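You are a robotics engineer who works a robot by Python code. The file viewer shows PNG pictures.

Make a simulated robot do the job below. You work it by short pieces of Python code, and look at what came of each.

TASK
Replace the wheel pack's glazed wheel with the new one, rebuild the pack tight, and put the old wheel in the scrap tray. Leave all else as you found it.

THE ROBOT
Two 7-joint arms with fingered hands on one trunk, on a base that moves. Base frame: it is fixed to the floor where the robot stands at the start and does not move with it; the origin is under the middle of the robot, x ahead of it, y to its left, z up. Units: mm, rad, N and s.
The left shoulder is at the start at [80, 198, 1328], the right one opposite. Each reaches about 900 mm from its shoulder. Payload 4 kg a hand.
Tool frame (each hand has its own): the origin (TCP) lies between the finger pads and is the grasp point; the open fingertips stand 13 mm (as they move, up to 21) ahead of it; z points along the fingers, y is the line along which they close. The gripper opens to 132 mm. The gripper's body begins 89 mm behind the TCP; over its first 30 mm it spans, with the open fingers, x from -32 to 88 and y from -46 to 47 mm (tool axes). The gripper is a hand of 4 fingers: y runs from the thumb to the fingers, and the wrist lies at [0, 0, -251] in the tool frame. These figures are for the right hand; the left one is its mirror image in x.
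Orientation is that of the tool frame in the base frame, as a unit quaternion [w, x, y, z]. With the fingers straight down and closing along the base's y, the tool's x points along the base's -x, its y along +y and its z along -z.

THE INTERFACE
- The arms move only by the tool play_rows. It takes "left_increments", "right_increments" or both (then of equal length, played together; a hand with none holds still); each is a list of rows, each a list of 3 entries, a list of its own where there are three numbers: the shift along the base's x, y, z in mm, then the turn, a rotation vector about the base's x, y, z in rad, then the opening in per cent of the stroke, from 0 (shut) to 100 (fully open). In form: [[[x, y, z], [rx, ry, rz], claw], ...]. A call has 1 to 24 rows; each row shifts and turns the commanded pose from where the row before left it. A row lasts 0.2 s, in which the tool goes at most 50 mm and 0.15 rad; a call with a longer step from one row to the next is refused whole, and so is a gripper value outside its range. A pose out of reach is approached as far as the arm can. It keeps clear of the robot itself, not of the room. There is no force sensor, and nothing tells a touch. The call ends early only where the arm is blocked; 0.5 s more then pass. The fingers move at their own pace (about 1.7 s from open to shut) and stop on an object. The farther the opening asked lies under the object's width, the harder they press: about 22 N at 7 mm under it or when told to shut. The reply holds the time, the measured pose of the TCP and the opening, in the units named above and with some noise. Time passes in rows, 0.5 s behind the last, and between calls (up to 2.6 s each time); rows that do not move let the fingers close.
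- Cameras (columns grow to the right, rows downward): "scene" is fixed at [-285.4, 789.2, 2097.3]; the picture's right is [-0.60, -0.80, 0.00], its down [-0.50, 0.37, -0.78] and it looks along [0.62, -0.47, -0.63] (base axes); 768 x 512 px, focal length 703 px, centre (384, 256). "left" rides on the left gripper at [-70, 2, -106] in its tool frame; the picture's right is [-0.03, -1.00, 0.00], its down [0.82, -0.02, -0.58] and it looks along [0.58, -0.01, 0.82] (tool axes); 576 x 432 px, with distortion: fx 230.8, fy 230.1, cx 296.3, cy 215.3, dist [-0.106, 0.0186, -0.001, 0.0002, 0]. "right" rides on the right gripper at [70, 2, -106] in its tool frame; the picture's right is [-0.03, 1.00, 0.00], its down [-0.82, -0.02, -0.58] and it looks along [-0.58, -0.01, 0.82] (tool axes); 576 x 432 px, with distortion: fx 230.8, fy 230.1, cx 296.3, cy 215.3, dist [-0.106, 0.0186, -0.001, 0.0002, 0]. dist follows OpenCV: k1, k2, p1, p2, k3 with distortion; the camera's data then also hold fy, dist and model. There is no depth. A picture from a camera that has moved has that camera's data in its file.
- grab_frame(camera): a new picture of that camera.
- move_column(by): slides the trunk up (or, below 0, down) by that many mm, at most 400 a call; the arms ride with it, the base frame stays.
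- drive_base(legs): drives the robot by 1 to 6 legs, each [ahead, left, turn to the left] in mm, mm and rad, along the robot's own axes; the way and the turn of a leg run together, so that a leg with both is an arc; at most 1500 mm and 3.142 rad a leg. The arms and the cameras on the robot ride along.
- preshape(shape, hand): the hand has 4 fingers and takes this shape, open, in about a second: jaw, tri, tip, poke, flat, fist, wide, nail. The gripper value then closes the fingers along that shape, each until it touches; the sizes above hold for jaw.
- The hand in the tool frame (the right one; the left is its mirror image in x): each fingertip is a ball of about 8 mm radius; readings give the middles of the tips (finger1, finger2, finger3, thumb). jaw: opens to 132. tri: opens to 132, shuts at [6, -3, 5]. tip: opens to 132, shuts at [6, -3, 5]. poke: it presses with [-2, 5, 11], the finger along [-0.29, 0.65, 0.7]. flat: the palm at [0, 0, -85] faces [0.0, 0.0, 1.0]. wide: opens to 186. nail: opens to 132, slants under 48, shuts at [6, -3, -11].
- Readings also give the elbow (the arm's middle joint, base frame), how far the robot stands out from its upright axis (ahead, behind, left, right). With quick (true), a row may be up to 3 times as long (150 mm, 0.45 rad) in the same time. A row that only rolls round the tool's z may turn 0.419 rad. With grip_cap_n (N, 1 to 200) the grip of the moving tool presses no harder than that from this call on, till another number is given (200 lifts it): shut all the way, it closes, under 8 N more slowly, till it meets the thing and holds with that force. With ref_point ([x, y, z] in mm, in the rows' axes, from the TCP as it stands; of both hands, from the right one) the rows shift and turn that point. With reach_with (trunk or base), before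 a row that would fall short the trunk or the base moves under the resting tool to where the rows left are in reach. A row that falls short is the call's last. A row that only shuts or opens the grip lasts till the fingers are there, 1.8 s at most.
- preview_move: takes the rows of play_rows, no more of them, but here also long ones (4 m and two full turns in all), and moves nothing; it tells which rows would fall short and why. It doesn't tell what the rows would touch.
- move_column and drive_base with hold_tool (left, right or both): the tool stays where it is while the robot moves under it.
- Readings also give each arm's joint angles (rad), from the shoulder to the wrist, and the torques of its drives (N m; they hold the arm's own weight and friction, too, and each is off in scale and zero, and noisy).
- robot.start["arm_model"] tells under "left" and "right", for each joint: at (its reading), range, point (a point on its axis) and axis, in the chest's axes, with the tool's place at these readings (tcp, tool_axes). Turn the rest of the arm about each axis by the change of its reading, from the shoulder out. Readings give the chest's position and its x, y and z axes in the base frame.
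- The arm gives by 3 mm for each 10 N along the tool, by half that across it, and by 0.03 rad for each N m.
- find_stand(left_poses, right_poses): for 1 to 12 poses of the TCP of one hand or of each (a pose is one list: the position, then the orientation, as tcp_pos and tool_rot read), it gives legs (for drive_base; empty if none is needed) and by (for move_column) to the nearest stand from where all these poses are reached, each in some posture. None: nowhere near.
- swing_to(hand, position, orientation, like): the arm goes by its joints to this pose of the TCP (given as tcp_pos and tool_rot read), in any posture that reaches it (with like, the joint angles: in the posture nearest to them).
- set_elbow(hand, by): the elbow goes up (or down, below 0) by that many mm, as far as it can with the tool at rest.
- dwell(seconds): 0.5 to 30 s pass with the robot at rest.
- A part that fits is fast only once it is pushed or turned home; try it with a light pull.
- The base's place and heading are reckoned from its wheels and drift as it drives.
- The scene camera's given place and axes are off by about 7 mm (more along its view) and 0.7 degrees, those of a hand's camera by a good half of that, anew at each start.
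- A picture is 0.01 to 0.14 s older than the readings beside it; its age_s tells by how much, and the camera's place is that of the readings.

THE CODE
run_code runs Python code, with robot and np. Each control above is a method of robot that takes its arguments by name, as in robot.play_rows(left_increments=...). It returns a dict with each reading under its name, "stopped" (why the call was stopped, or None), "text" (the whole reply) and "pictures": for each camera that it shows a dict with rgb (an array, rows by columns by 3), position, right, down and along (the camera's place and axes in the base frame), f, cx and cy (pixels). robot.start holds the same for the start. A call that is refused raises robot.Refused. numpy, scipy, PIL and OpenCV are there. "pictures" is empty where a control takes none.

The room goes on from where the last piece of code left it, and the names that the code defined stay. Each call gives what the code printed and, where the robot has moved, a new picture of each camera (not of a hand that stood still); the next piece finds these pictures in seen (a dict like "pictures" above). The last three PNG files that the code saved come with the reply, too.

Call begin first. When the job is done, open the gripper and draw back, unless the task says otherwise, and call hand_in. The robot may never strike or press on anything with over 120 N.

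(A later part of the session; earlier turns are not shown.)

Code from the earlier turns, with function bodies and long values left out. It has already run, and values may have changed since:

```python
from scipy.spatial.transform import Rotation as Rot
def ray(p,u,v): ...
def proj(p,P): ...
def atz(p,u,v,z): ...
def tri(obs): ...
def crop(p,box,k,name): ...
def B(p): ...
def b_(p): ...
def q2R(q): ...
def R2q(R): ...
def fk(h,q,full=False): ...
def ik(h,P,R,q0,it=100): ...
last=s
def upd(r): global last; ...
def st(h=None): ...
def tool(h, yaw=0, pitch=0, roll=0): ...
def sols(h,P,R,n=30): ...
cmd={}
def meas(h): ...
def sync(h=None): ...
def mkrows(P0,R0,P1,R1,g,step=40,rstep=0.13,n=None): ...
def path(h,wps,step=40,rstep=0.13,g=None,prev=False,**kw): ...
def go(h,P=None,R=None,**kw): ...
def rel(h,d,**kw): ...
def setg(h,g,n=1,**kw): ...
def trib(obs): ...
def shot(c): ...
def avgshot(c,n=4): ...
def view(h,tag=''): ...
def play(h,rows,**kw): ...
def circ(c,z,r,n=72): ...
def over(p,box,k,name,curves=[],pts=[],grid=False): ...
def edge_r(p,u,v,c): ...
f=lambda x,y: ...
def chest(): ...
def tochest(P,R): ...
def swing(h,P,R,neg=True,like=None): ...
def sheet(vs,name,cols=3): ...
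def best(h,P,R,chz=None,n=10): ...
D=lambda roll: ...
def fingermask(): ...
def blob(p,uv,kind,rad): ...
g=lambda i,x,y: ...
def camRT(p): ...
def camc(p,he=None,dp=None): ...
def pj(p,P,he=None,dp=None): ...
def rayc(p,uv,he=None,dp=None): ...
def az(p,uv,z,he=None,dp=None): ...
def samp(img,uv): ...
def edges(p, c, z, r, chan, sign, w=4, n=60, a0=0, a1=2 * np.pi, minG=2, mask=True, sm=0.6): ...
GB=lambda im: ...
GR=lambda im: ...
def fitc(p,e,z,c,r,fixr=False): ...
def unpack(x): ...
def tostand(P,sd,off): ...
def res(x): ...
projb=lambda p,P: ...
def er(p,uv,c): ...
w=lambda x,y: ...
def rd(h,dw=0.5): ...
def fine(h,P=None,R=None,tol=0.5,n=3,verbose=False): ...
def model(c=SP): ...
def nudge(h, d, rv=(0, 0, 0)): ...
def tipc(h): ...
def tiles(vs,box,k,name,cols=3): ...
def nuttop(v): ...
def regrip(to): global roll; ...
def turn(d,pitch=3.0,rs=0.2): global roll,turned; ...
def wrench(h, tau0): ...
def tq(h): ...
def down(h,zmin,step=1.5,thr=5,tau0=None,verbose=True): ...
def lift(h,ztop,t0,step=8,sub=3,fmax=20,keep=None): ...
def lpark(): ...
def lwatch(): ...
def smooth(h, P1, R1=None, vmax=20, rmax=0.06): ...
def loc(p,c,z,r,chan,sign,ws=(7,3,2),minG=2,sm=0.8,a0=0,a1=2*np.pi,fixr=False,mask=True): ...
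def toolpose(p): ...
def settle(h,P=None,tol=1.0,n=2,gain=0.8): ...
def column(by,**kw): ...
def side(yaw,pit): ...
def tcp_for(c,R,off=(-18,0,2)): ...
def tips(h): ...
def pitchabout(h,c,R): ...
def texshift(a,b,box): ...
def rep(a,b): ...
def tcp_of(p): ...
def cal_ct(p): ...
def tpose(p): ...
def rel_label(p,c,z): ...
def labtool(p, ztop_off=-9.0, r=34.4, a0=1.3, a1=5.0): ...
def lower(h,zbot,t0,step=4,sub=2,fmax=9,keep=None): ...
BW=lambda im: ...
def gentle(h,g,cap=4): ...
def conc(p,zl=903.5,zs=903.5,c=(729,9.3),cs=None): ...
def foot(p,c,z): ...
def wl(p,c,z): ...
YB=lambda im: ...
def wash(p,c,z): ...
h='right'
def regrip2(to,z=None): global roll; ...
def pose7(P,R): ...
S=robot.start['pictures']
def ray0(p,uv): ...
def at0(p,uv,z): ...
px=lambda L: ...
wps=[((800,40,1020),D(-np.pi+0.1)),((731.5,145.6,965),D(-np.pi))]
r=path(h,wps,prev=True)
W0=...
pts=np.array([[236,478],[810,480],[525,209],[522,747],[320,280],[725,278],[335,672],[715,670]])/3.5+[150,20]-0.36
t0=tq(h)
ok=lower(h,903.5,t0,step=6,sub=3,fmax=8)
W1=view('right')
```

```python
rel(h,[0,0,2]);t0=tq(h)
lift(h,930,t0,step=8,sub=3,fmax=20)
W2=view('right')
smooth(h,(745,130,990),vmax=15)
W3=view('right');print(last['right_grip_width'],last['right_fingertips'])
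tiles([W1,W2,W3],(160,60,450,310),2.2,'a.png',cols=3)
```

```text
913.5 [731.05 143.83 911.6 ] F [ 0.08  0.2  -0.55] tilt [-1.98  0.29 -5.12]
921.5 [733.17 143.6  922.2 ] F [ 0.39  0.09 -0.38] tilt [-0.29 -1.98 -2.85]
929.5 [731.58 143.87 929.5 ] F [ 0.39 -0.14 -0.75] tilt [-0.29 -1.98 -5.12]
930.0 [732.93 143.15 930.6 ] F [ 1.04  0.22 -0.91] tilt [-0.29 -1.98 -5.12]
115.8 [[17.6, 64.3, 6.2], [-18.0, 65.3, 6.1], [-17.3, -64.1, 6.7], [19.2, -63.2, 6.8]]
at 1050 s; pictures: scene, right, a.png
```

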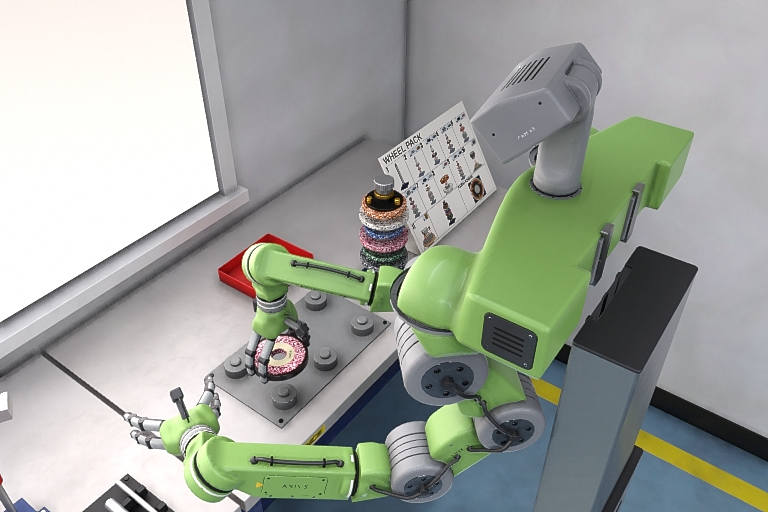

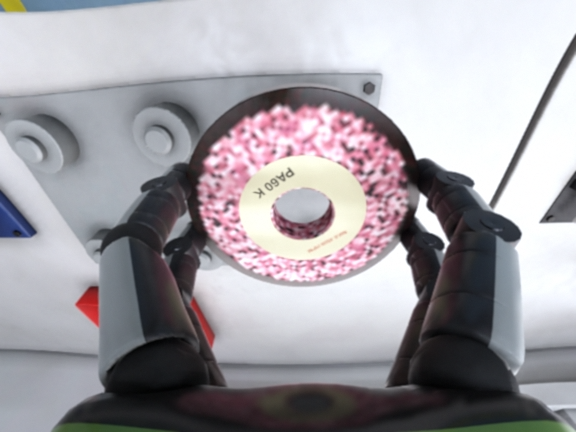

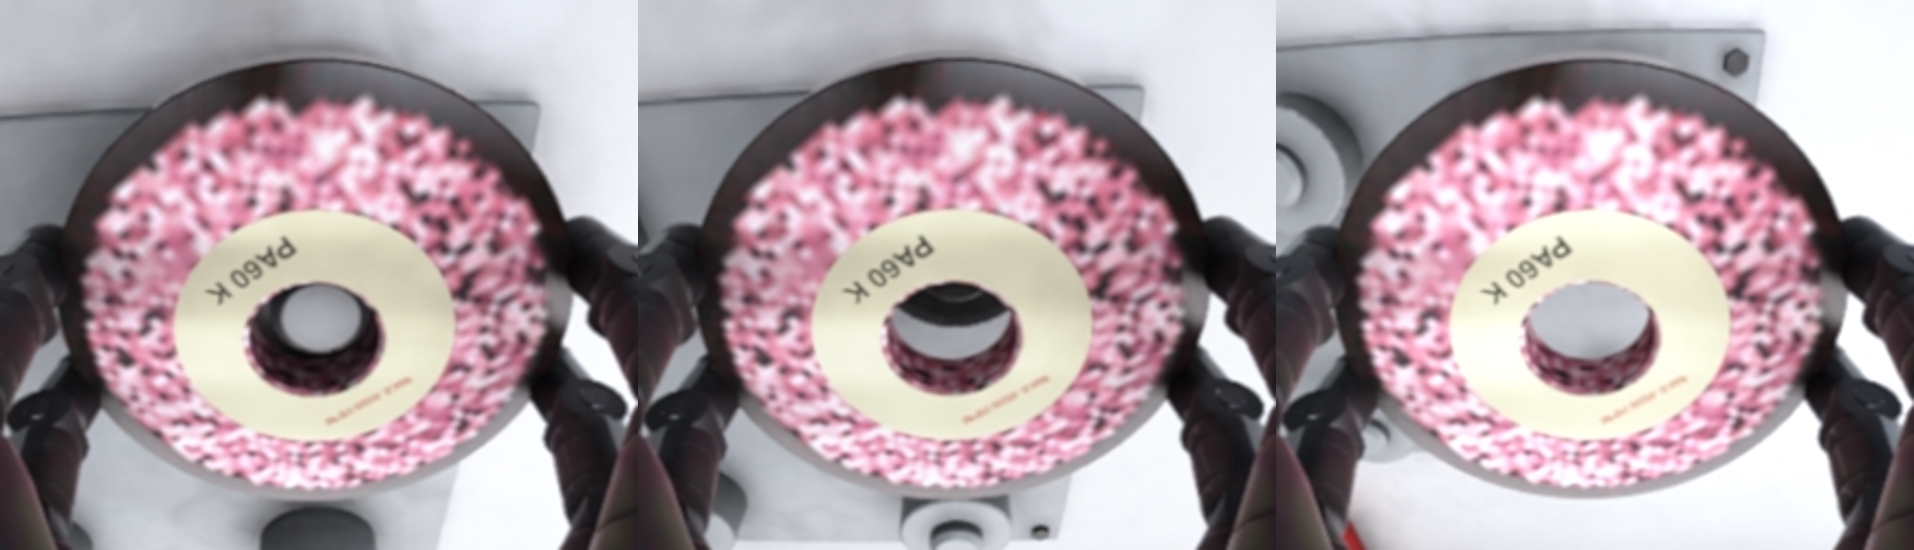

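```python
smooth(h,(810,-50,1070),vmax=25)
path('left',[((790,360,1165),None)],step=30)
print(last['left_joint angles'],last['right_joint angles'])
r=robot.drive_base(legs=[[0,0,0.28]]);upd(r);print(r['stopped'])
r=robot.drive_base(legs=[[153,-46,0]]);upd(r);print(r['stopped'])
sync()
c,A=chest();print(b_(c),r['text'])
print(meas('right'),meas('left')[0])
```

```text
[0.545, -0.625, 1.408, 1.203, 1.309, -1.422, 1.091] [-0.147, 0.349, 1.007, 0.583, 0.993, -2.515, -0.408]
None
None
[ 366.43   61.45 1405.5 ] time_s: 1057.8
left_tcp_pos: [656.3, 733.4, 1166.8]
left_tool_rot: [0.552, -0.094, 0.827, 0.06]
left_grip_width: 132.0
left_shape: jaw
left_fingertips: [[-17.9, 74.4, 6.0], [17.6, 74.4, 5.9], [18.6, -74.2, 6.4], [-18.5, -73.6, 5.3]]
left_joint angles: [0.546, -0.625, 1.407, 1.204, 1.311, -1.422, 1.089]
left_joint torques: [0.68, 6.06, 13.82, 7.51, 0.95, 0.66, 0.01]
left_elbow: [300.8, 413.0, 1174.7]
right_tcp_pos: [897.7, 399.7, 1069.5]
right_tool_rot: [0.0, -0.283, 0.959, -0.001]
right_grip_width: 115.8
right_shape: jaw
right_fingertips: [[17.6, 64.3, 6.2], [-18.1, 63.9, 6.5], [-17.3, -64.1, 6.7], [19.2, -63.2, 6.8]]
right_joint angles: [-0.147, 0.347, 1.009, 0.585, 0.995, -2.517, -0.408]
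right_joint torques: [0.34, 17.76, 14.23, 7.4, 0.11, -0.12, 0.05]
right_elbow: [672.8, 196.5, 1248.9]
trunk travel left (down, up): [-815.0, 25.0]
robot x, y, heading: [326.7, 160.9, 0.594]
stands out: [664.0, 275.0, 434.0, 275.0]
chest position: [332.9, 165.0, 1405.5]
chest axes: [[0.8296, 0.5584, -0.0039], [-0.5584, 0.8296, -0.0002], [0.0032, 0.0023, 1.0]]
(array([ 975.01,  122.41, 1069.5 ]), array([[-0.96, -0.28, -0.  ],
       [-0.28,  0.96, -0.  ],
       [ 0.  , -0.  , -1.  ]])) [ 840.67  511.75 1166.8 ]
at 1058 s; pictures: scene, right, left
```

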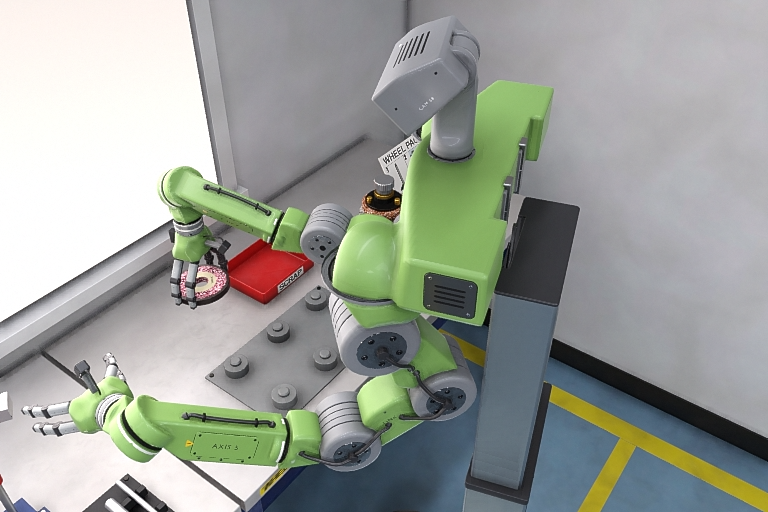

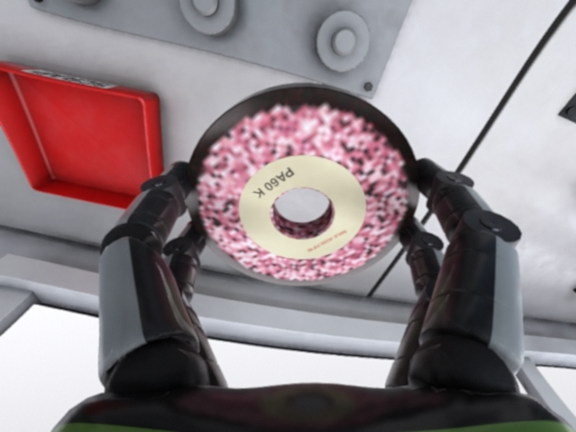

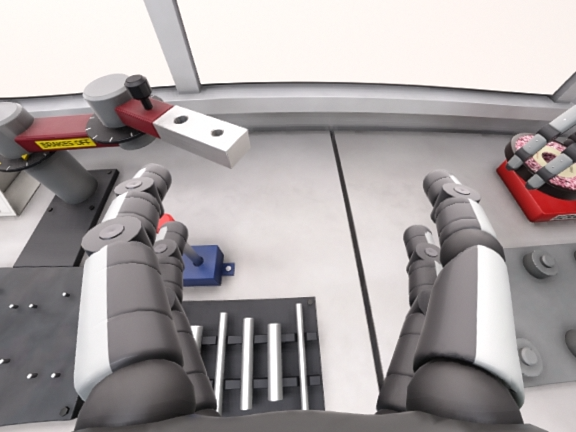

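```python
def tri(ps):
    A_=np.zeros((3,3));b=np.zeros(3)
    for t,d in ps:
        d=d/np.linalg.norm(d);M=np.eye(3)-np.outer(d,d);A_+=M;b+=M@t
    return np.linalg.solve(A_,b)
t1_,d1=ray0(seen['left'],[[247,129]])
s=seen['scene'];ds=np.array(s['right'])*(9-s['cx'])/s['f']+np.array(s['down'])*(393-s['cy'])/s['f']+np.array(s['along'])
X=tri([(t1_,d1[0]),(np.array(s['position']),ds)]);print('block',b_(X))
for z in [1000,1050,1100]: print(z,b_(at0(seen['left'],[[247,129]],z)[0]))
print('red knob',[b_(at0(seen['left'],[[165,222]],z)[0]).round() for z in (950,1000)])
```

```text
block [1017.93  560.49 1087.54]
1000 [1131.62  580.72 1000.  ]
1050 [1065.13  569.33 1050.  ]
1100 [ 998.64  557.93 1100.  ]
red knob [array([966., 714., 950.]), array([ 936.,  684., 1000.])]
at 1058 s; pictures: none, as the robot has not moved
```

```python
cmd[h]=(cmd[h][0],D(-np.pi-0.285)); 
print(Rot.from_matrix(cmd[h][1]@meas(h)[1].T).as_rotvec())
try:
    path('left',[((850,470,1190),None)],step=20)
except RuntimeError as e: print(e)
print(last['left_joint angles'])
column(-90)
print(meas(h)[0],meas('left')[0],b_(np.array(last['right_elbow'])))
wps=[((1030,-20,975),D(-np.pi-0.1)),((1064,-155,960),D(-np.pi+0.017)),((1064,-155,876),None)]
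r=path(h,wps,prev=True)
```

```text
[ 0.   -0.    0.01]
[0.44, -0.731, 1.466, 1.29, 1.203, -1.361, 1.169]
[973.59 122.21 981.3 ] [ 848.23  470.8  1099.2 ] [ 702.37   -8.5  1156.8 ]
every row is in reach
right fingertips at the last pose, as now bent (base frame): [[1028.0, 217.0, 871.0], [1062.0, 227.0, 871.0], [1097.0, 103.0, 871.0], [1061.0, 94.0, 870.0]]
at 1061 s; pictures: scene, right, left
```

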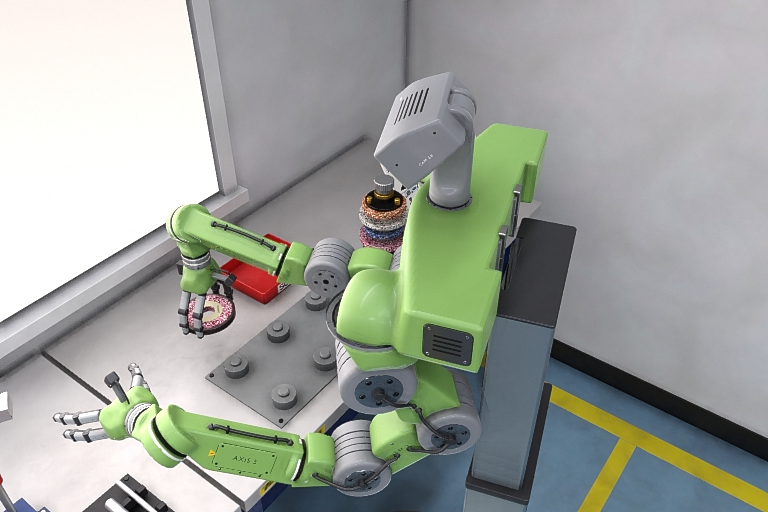

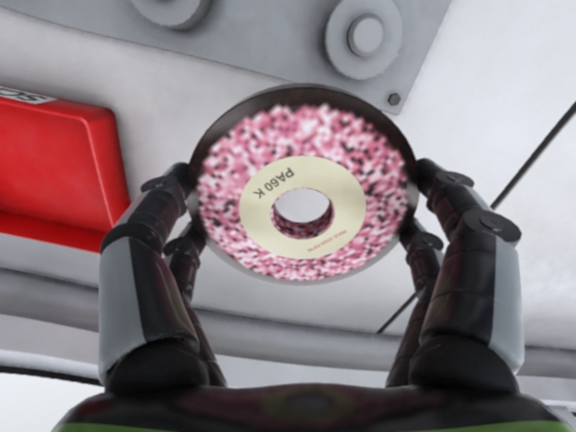

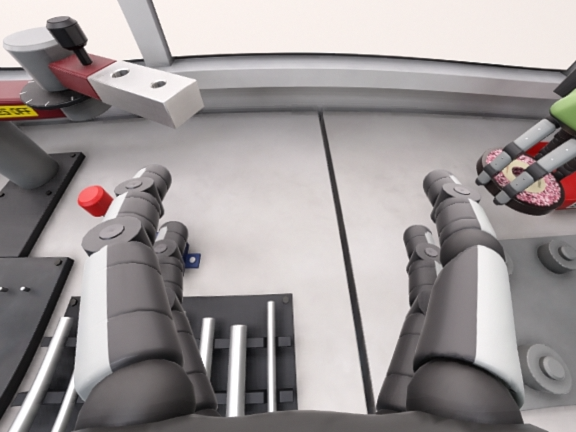

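```python
smooth(h,(1030,-20,975),D(-np.pi-0.1),vmax=25);print(b_(np.array(last['right_elbow'])))
smooth(h,(1050,-90,970),D(-np.pi-0.05),vmax=20);e=b_(np.array(last['right_elbow']));print(e)
if e[1]>-150:
    smooth(h,(1064,-155,960),D(-np.pi-0.02),vmax=20);print(b_(np.array(last['right_elbow'])))
    settle(h,n=2)
TR1=view('right');crop(TR1,(0,0,576,432),2.5,'a.png');print(last['right_joint angles'])
```

```text
[ 727.49  -68.76 1163.2 ]
[ 743.94  -95.17 1162.5 ]
[ 760.45 -129.   1166.6 ]
settled [1064.72 -154.47  960.2 ] [-7.65  3.07 -2.77]
[0.382, 0.586, 0.686, 0.569, 0.852, -2.328, -0.813]
at 1071 s; pictures: scene, right, a.png
```

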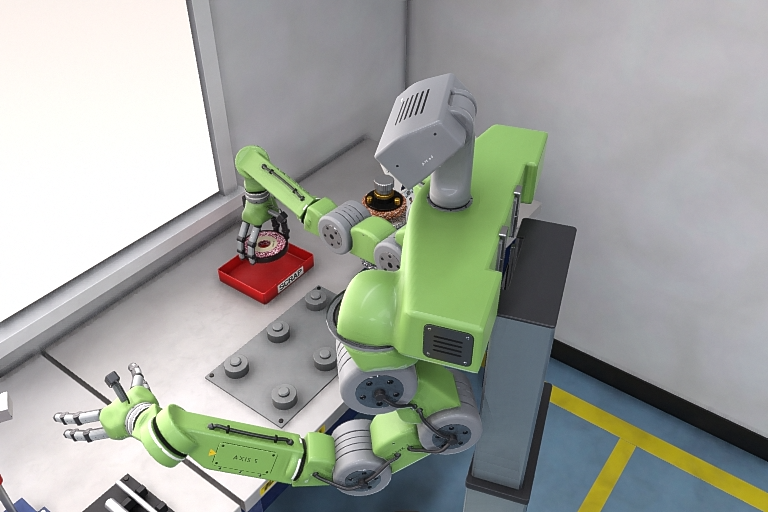

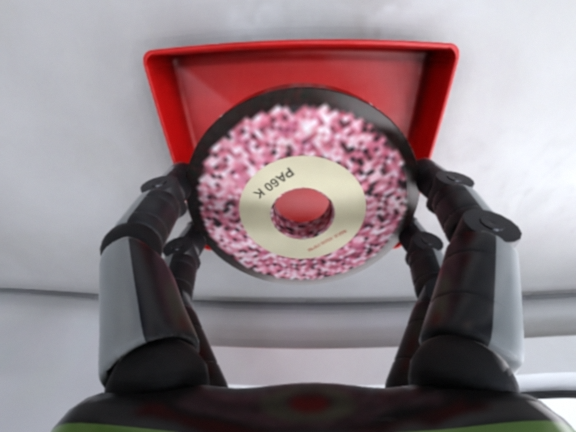

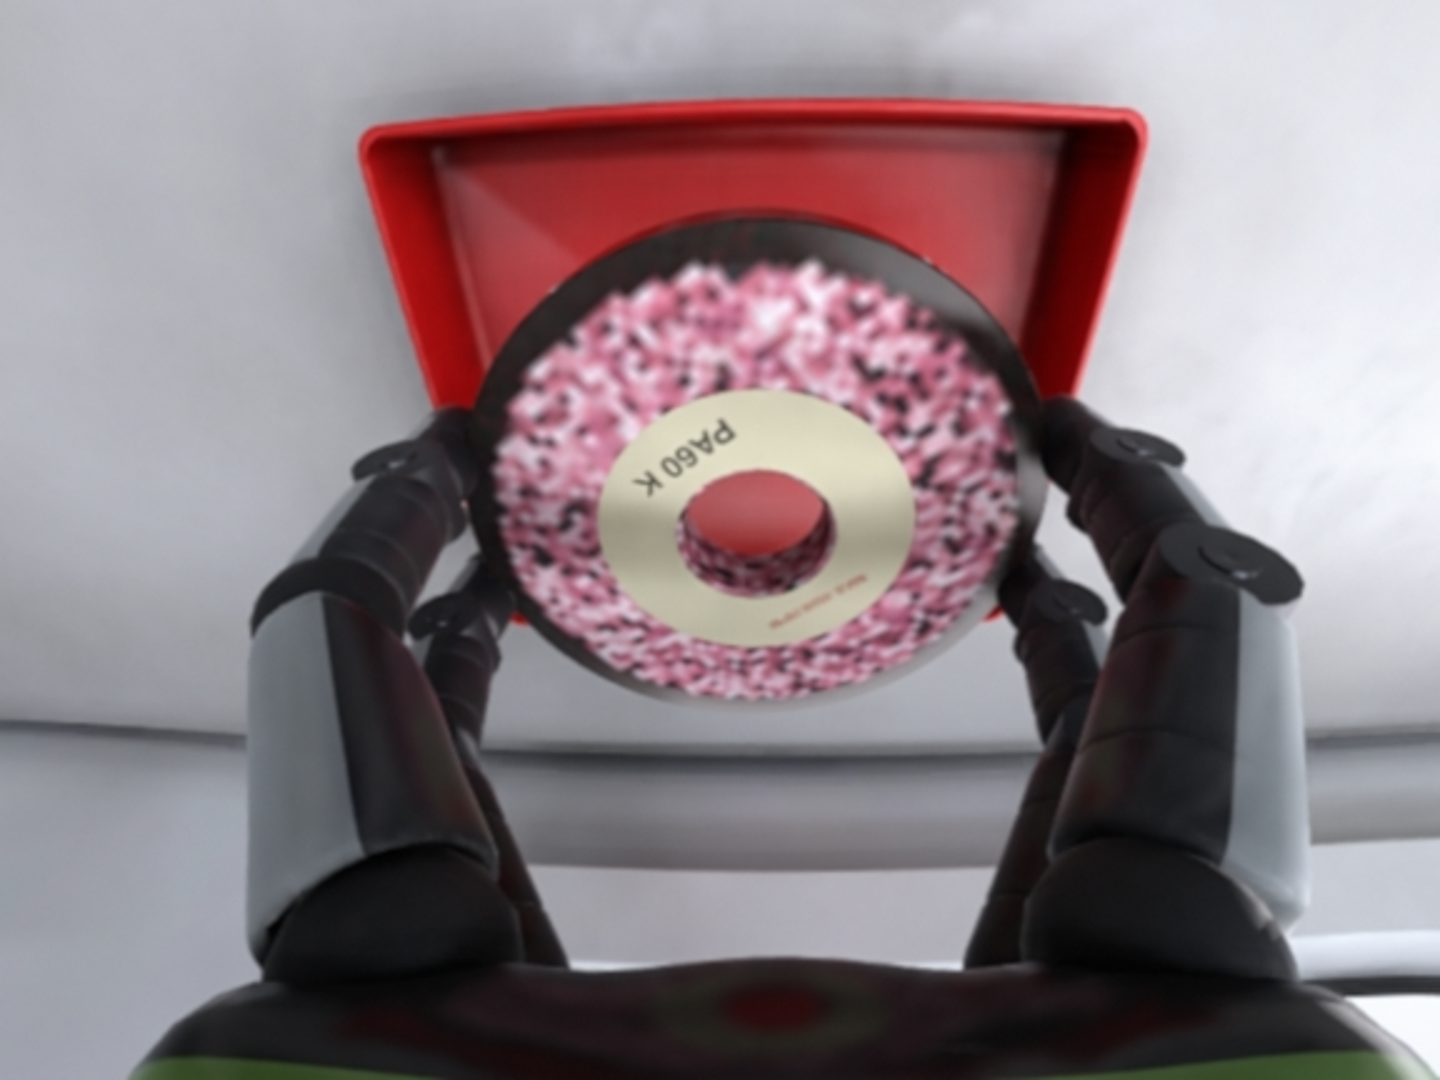

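```python
u=np.array([[362,150],[375,126],[750,98],[1130,108],[1148,130],[432,410],[1082,400],[520,624],[990,621]])/2.5-0.3
for z in [897,900]: print(z,az(TR1,u,z).round().tolist())
print(tpose(TR1)[0])
print('floor',az(TR1,np.array([[432,147],[1068,130],[750,126]])/2.5-0.3,865).round().tolist())
```

```text
897 [[987.0, -257.0, 897.0], [982.0, -252.0, 897.0], [980.0, -156.0, 897.0], [980.0, -61.0, 897.0], [984.0, -55.0, 897.0], [1060.0, -259.0, 897.0], [1058.0, -52.0, 897.0], [1154.0, -251.0, 897.0], [1153.0, -59.0, 897.0]]
900 [[987.0, -255.0, 900.0], [982.0, -250.0, 900.0], [981.0, -156.0, 900.0], [980.0, -63.0, 900.0], [984.0, -57.0, 900.0], [1059.0, -257.0, 900.0], [1057.0, -53.0, 900.0], [1151.0, -250.0, 900.0], [1150.0, -61.0, 900.0]]
[1061.54 -153.82  961.73]
floor [[987.0, -253.0, 865.0], [984.0, -61.0, 865.0], [985.0, -156.0, 865.0]]
at 1071 s; pictures: none, as the robot has not moved
```

```python
smooth(h,(1066,-155.5,925),vmax=10);settle(h,n=2)
rel(h,[0,0,-3]);t0=tq(h)
ok=lower(h,888,t0,step=7,sub=3,fmax=7)
print(b_(np.array(last['right_elbow'])))
if ok:
    hit=down(h,872,step=1.5,thr=4.5);print(hit)
TR2=view('right');print(last['right_fingertips'],last['right_grip_width'])
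```

```text
settled [1065.92 -156.39  925.1 ] [4.24 1.44 7.42]
915.0 [1064.3  -156.22  915.9 ] F [ 1.26 -0.7  -1.2 ]
908.0 [1066.29 -155.15  909.  ] F [ 0.71 -0.77 -0.11]
901.0 [1065.39 -156.76  902.2 ] F [ 0.56 -0.41 -1.08]
894.0 [1065.27 -155.78  893.8 ] F [ 0.14 -0.46 -0.84]
888.0 [1064.64 -155.07  888.9 ] F [ 0.41 -0.58 -0.39]
[ 754.27 -131.1  1141.6 ]
cmd z 885.0 [1066.36 -156.64  885.7 ] F [ 0.69 -0.53 -0.86]
cmd z 883.5 [1065.99 -153.39  884.2 ] F [ 0.62 -0.34 -0.86]
cmd z 882.0 [1066.58 -156.28  882.9 ] F [ 0.35 -0.21 -0.56]
cmd z 880.5 [1065.74 -156.97  881.3 ] F [-0.22 -0.04  0.05]
cmd z 879.0 [1066.08 -156.55  878.9 ] F [-0.47  0.3   0.68]
cmd z 877.5 [1066.33 -156.41  878.4 ] F [-0.43  0.69  2.45]
cmd z 876.0 [1066.04 -156.33  878.  ] F [-0.05 -0.01  3.32]
cmd z 874.5 [1066.04 -156.33  877.8 ] F [-0.91  0.19  5.19]
True
[[17.6, 64.3, 6.2], [-18.3, 63.8, 5.6], [-17.3, -64.1, 6.7], [19.2, -63.2, 6.8]] 115.9
at 1085 s; pictures: scene, right
```

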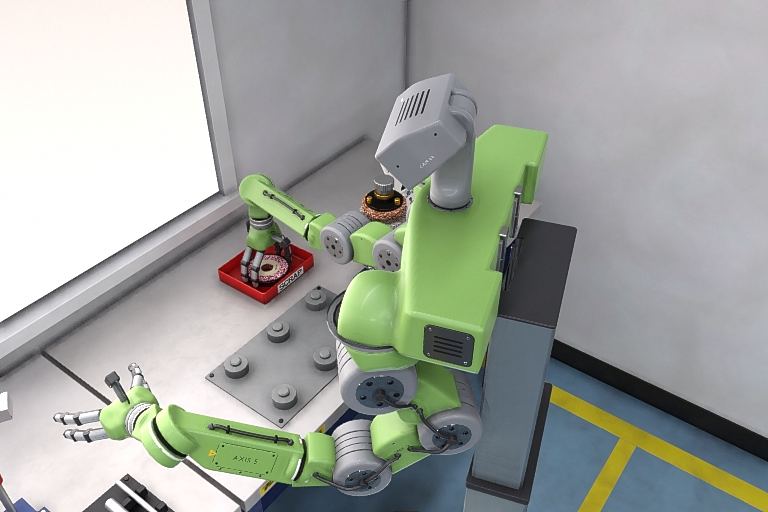

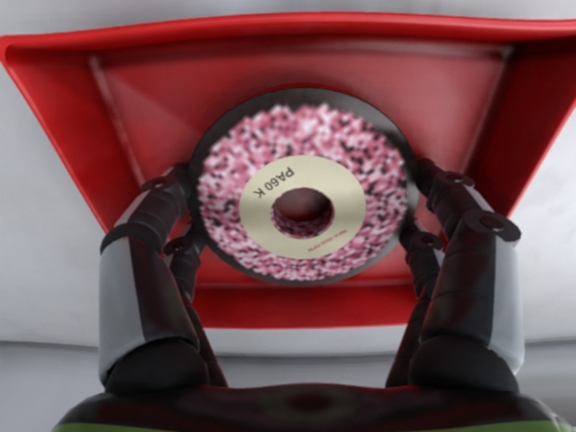

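```python
rel(h,[0,0,4.0],step=2)
setg(h,90);setg(h,98);setg(h,98,n=2)
print(meas(h)[0],last['right_grip_width'])
rel(h,[0,0,30],step=5)
rel(h,[0,0,60],step=15)
rd(h,0.6)
TR3=view('right');crop(TR3,(0,0,576,432),2.5,'a.png');print(meas(h)[0],b_(np.array(last['right_elbow'])))
```

```text
[1066.5  -155.84  879.6 ] 129.0
[1065.22 -155.24  967.6 ] [ 761.29 -129.67 1172.3 ]
at 1091 s; pictures: scene, right, a.png
```

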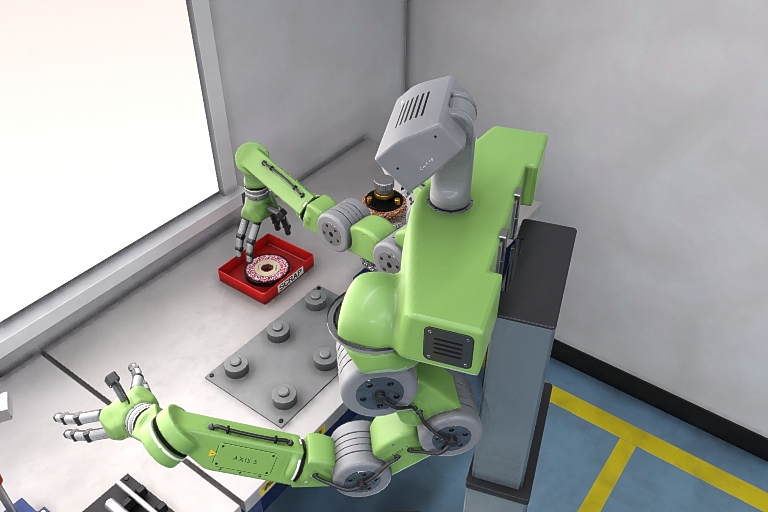

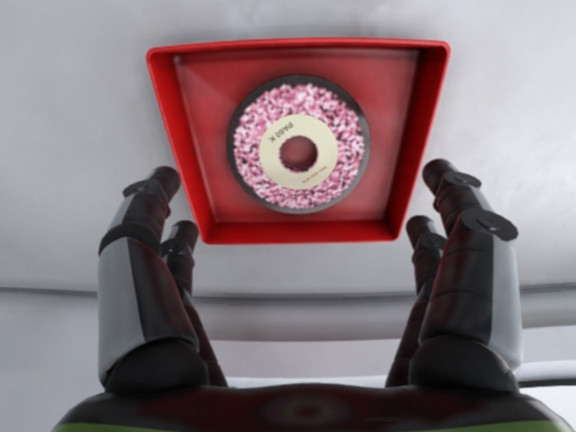

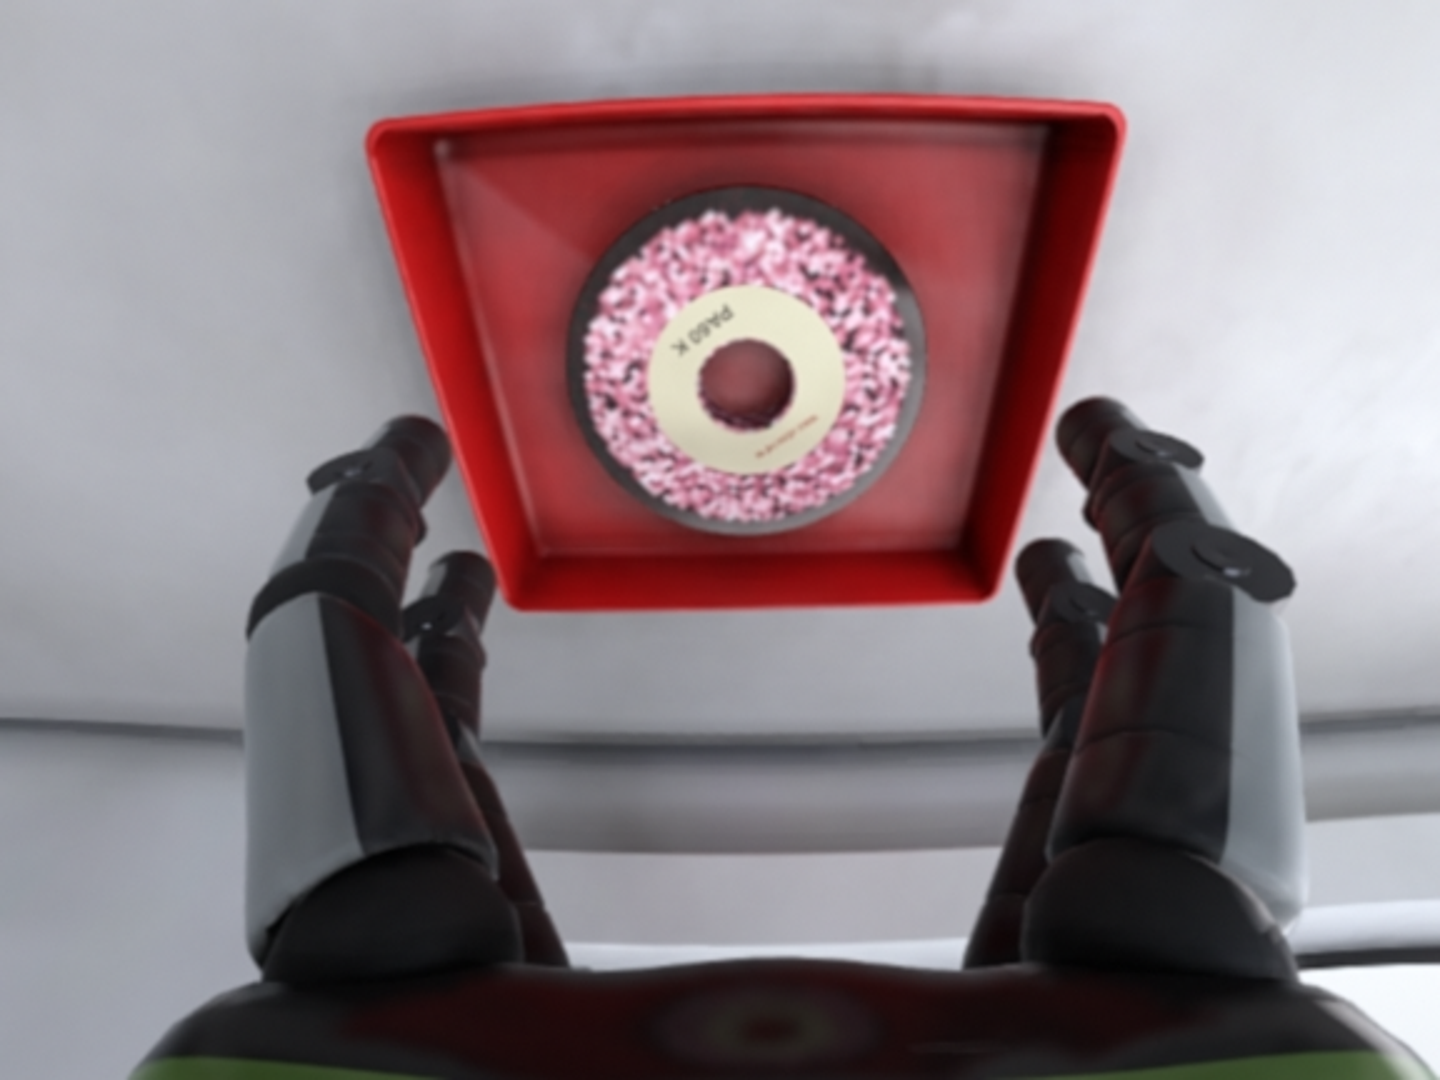

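```python
path(h,[((1030,-20,985),D(-np.pi-0.1)),((975,122,985),D(-np.pi-0.285))],step=30,g=100)
column(80)
r=robot.drive_base(legs=[[-153,46,0]]);upd(r);print(r['stopped'])
r=robot.drive_base(legs=[[0,0,-0.28]]);upd(r);print(r['stopped'])
sync();print(meas(h)[0],meas('left')[0],b_(chest()[0]))
FA=view('right')
r=robot.drive_base(legs=[[-230,0,0]]);upd(r);print(r['stopped'])
sync();print(meas(h)[0],meas('left')[0],b_(chest()[0]),last['right_grip_width'],last['left_grip_width'])
rd(h,2.0)
sc=robot.grab_frame(camera='scene')['pictures']['scene']
tiles([S['scene'],sc],(190,80,520,440),2.8,'a.png',cols=2)
```

```text
None
None
[ 807.87  -51.73 1063.  ] [ 777.97  322.29 1177.8 ] [ 201.55   59.03 1391.6 ]
None
[ 574.22  -50.78 1065.1 ] [ 541.88  321.05 1180.4 ] [ -34.43   53.99 1391.5 ] 130.8 132.0
at 1105 s; pictures: scene, right, left, a.png
```

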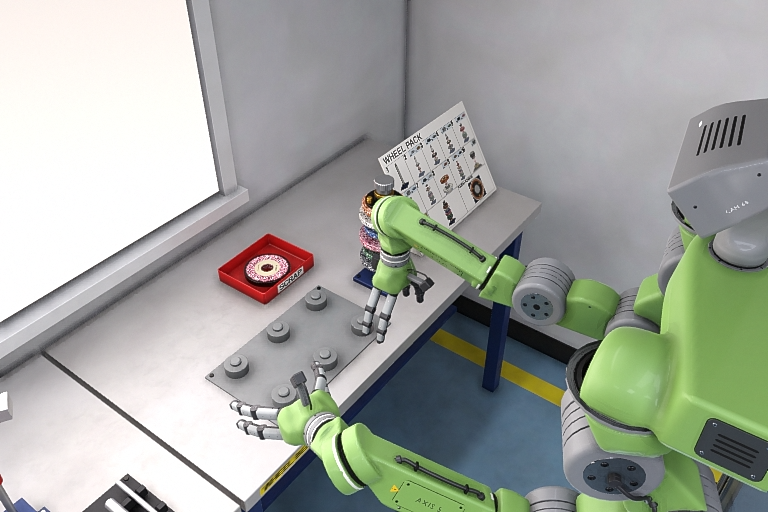

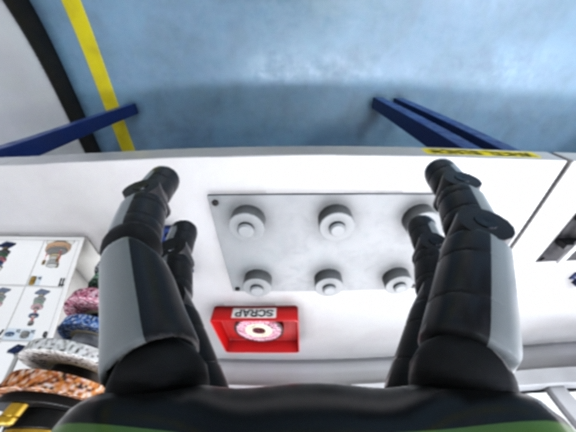

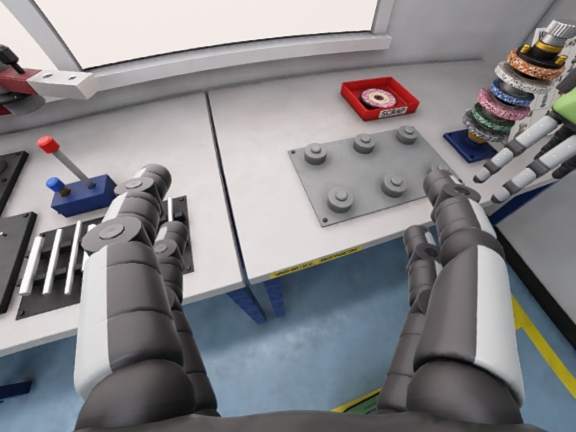

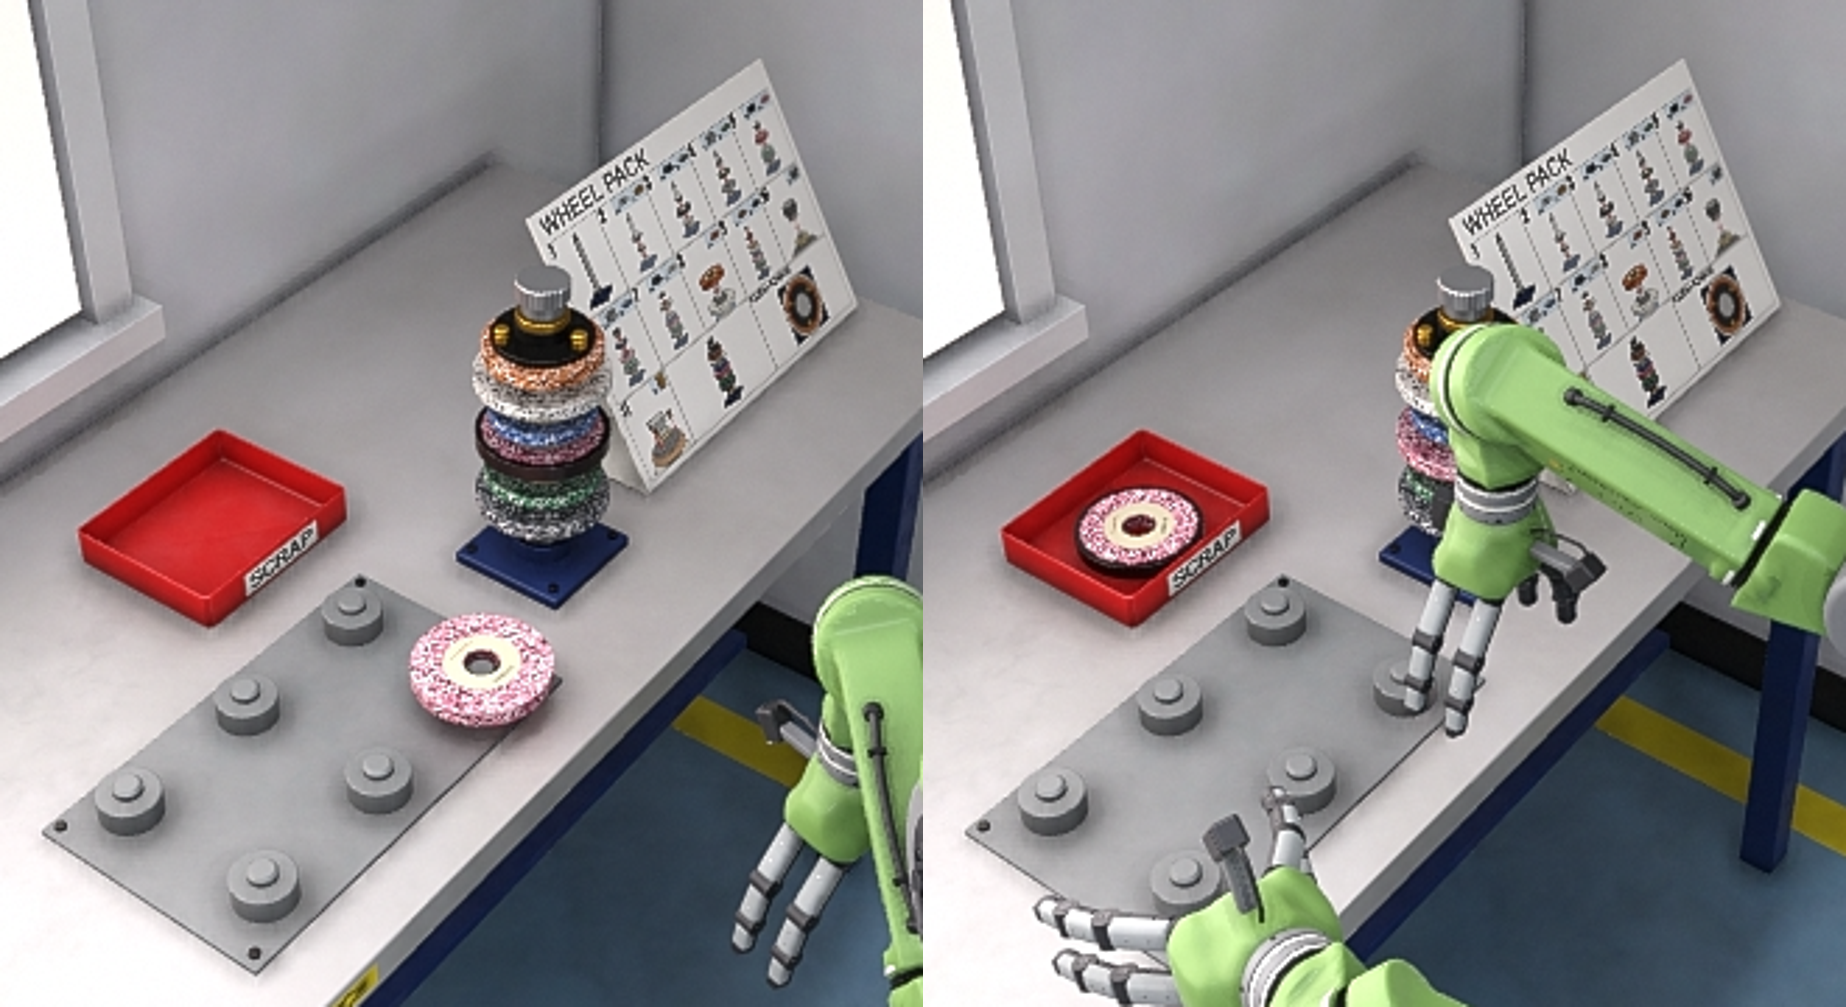

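```python
wps=[((480,-90,1000),None)]
r=path(h,wps,prev=True)
if 'every row is in reach' in r['text']: path(h,wps,step=25)
rd(h,1.0)
sc=robot.grab_frame(camera='scene')['pictures']['scene']
tiles([S['scene'],sc],(200,150,440,330),3.8,'a.png',cols=2)
print(meas(h)[0])
```

```text
every row is in reach
right fingertips at the last pose, as now bent (base frame): [[448.0, 119.0, 993.0], [482.0, 130.0, 994.0], [527.0, -11.0, 993.0], [493.0, -22.0, 993.0]]
[482.71 -89.73 996.2 ]
at 1107 s; pictures: scene, right, a.png
```

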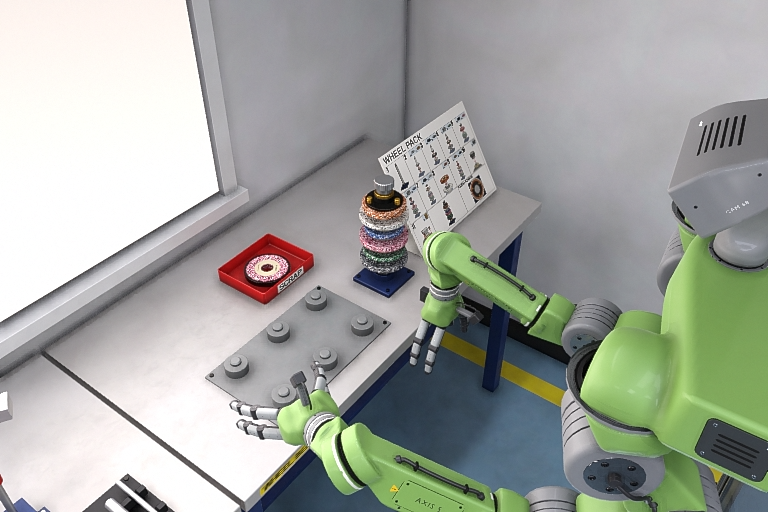

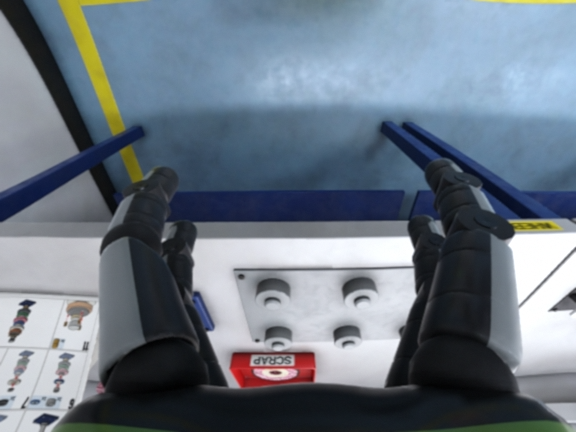

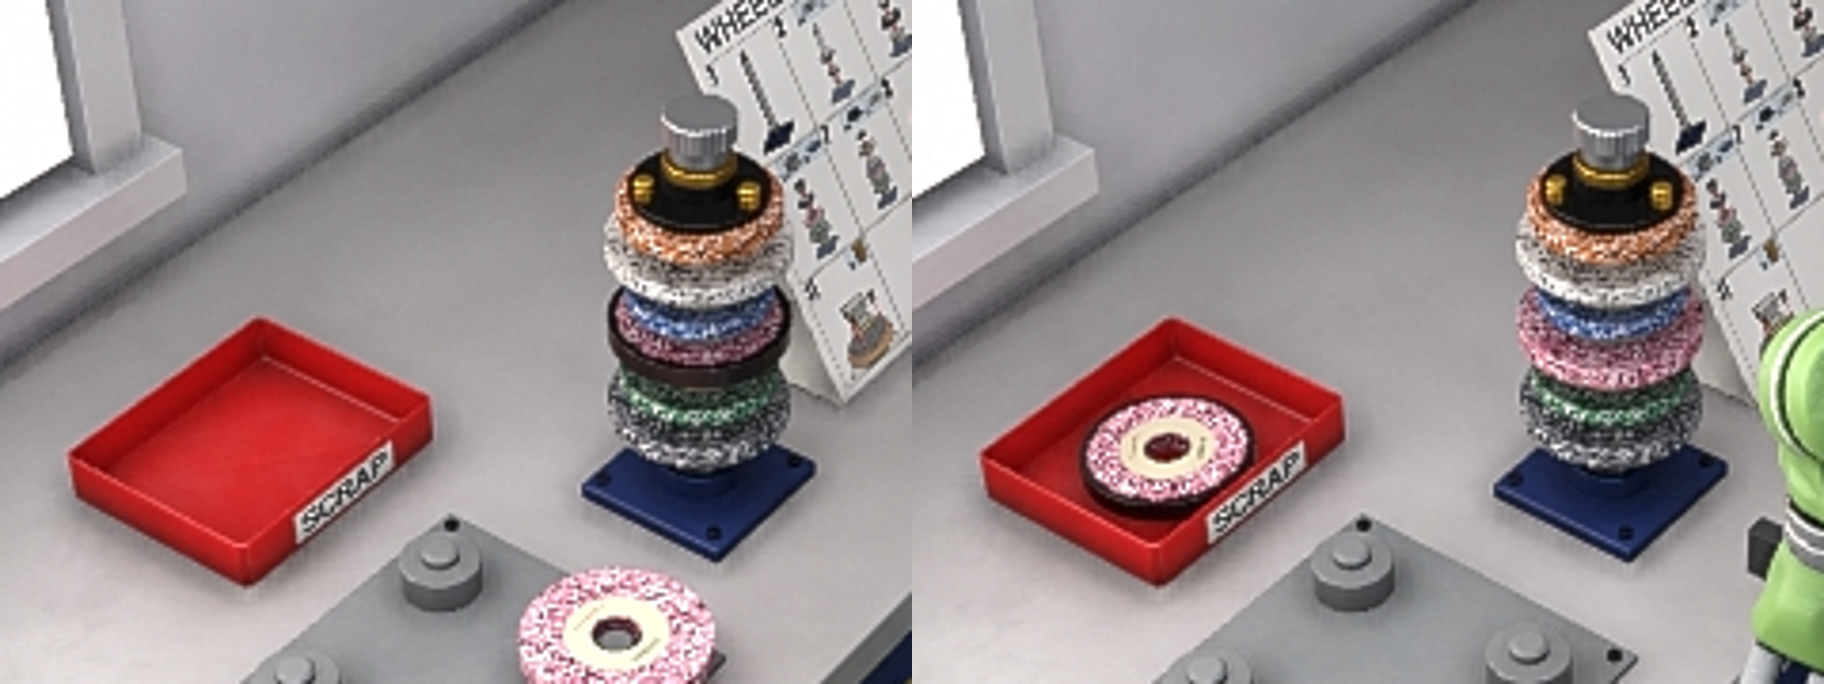

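Request:
hand_in()

```text
Handed in.
```

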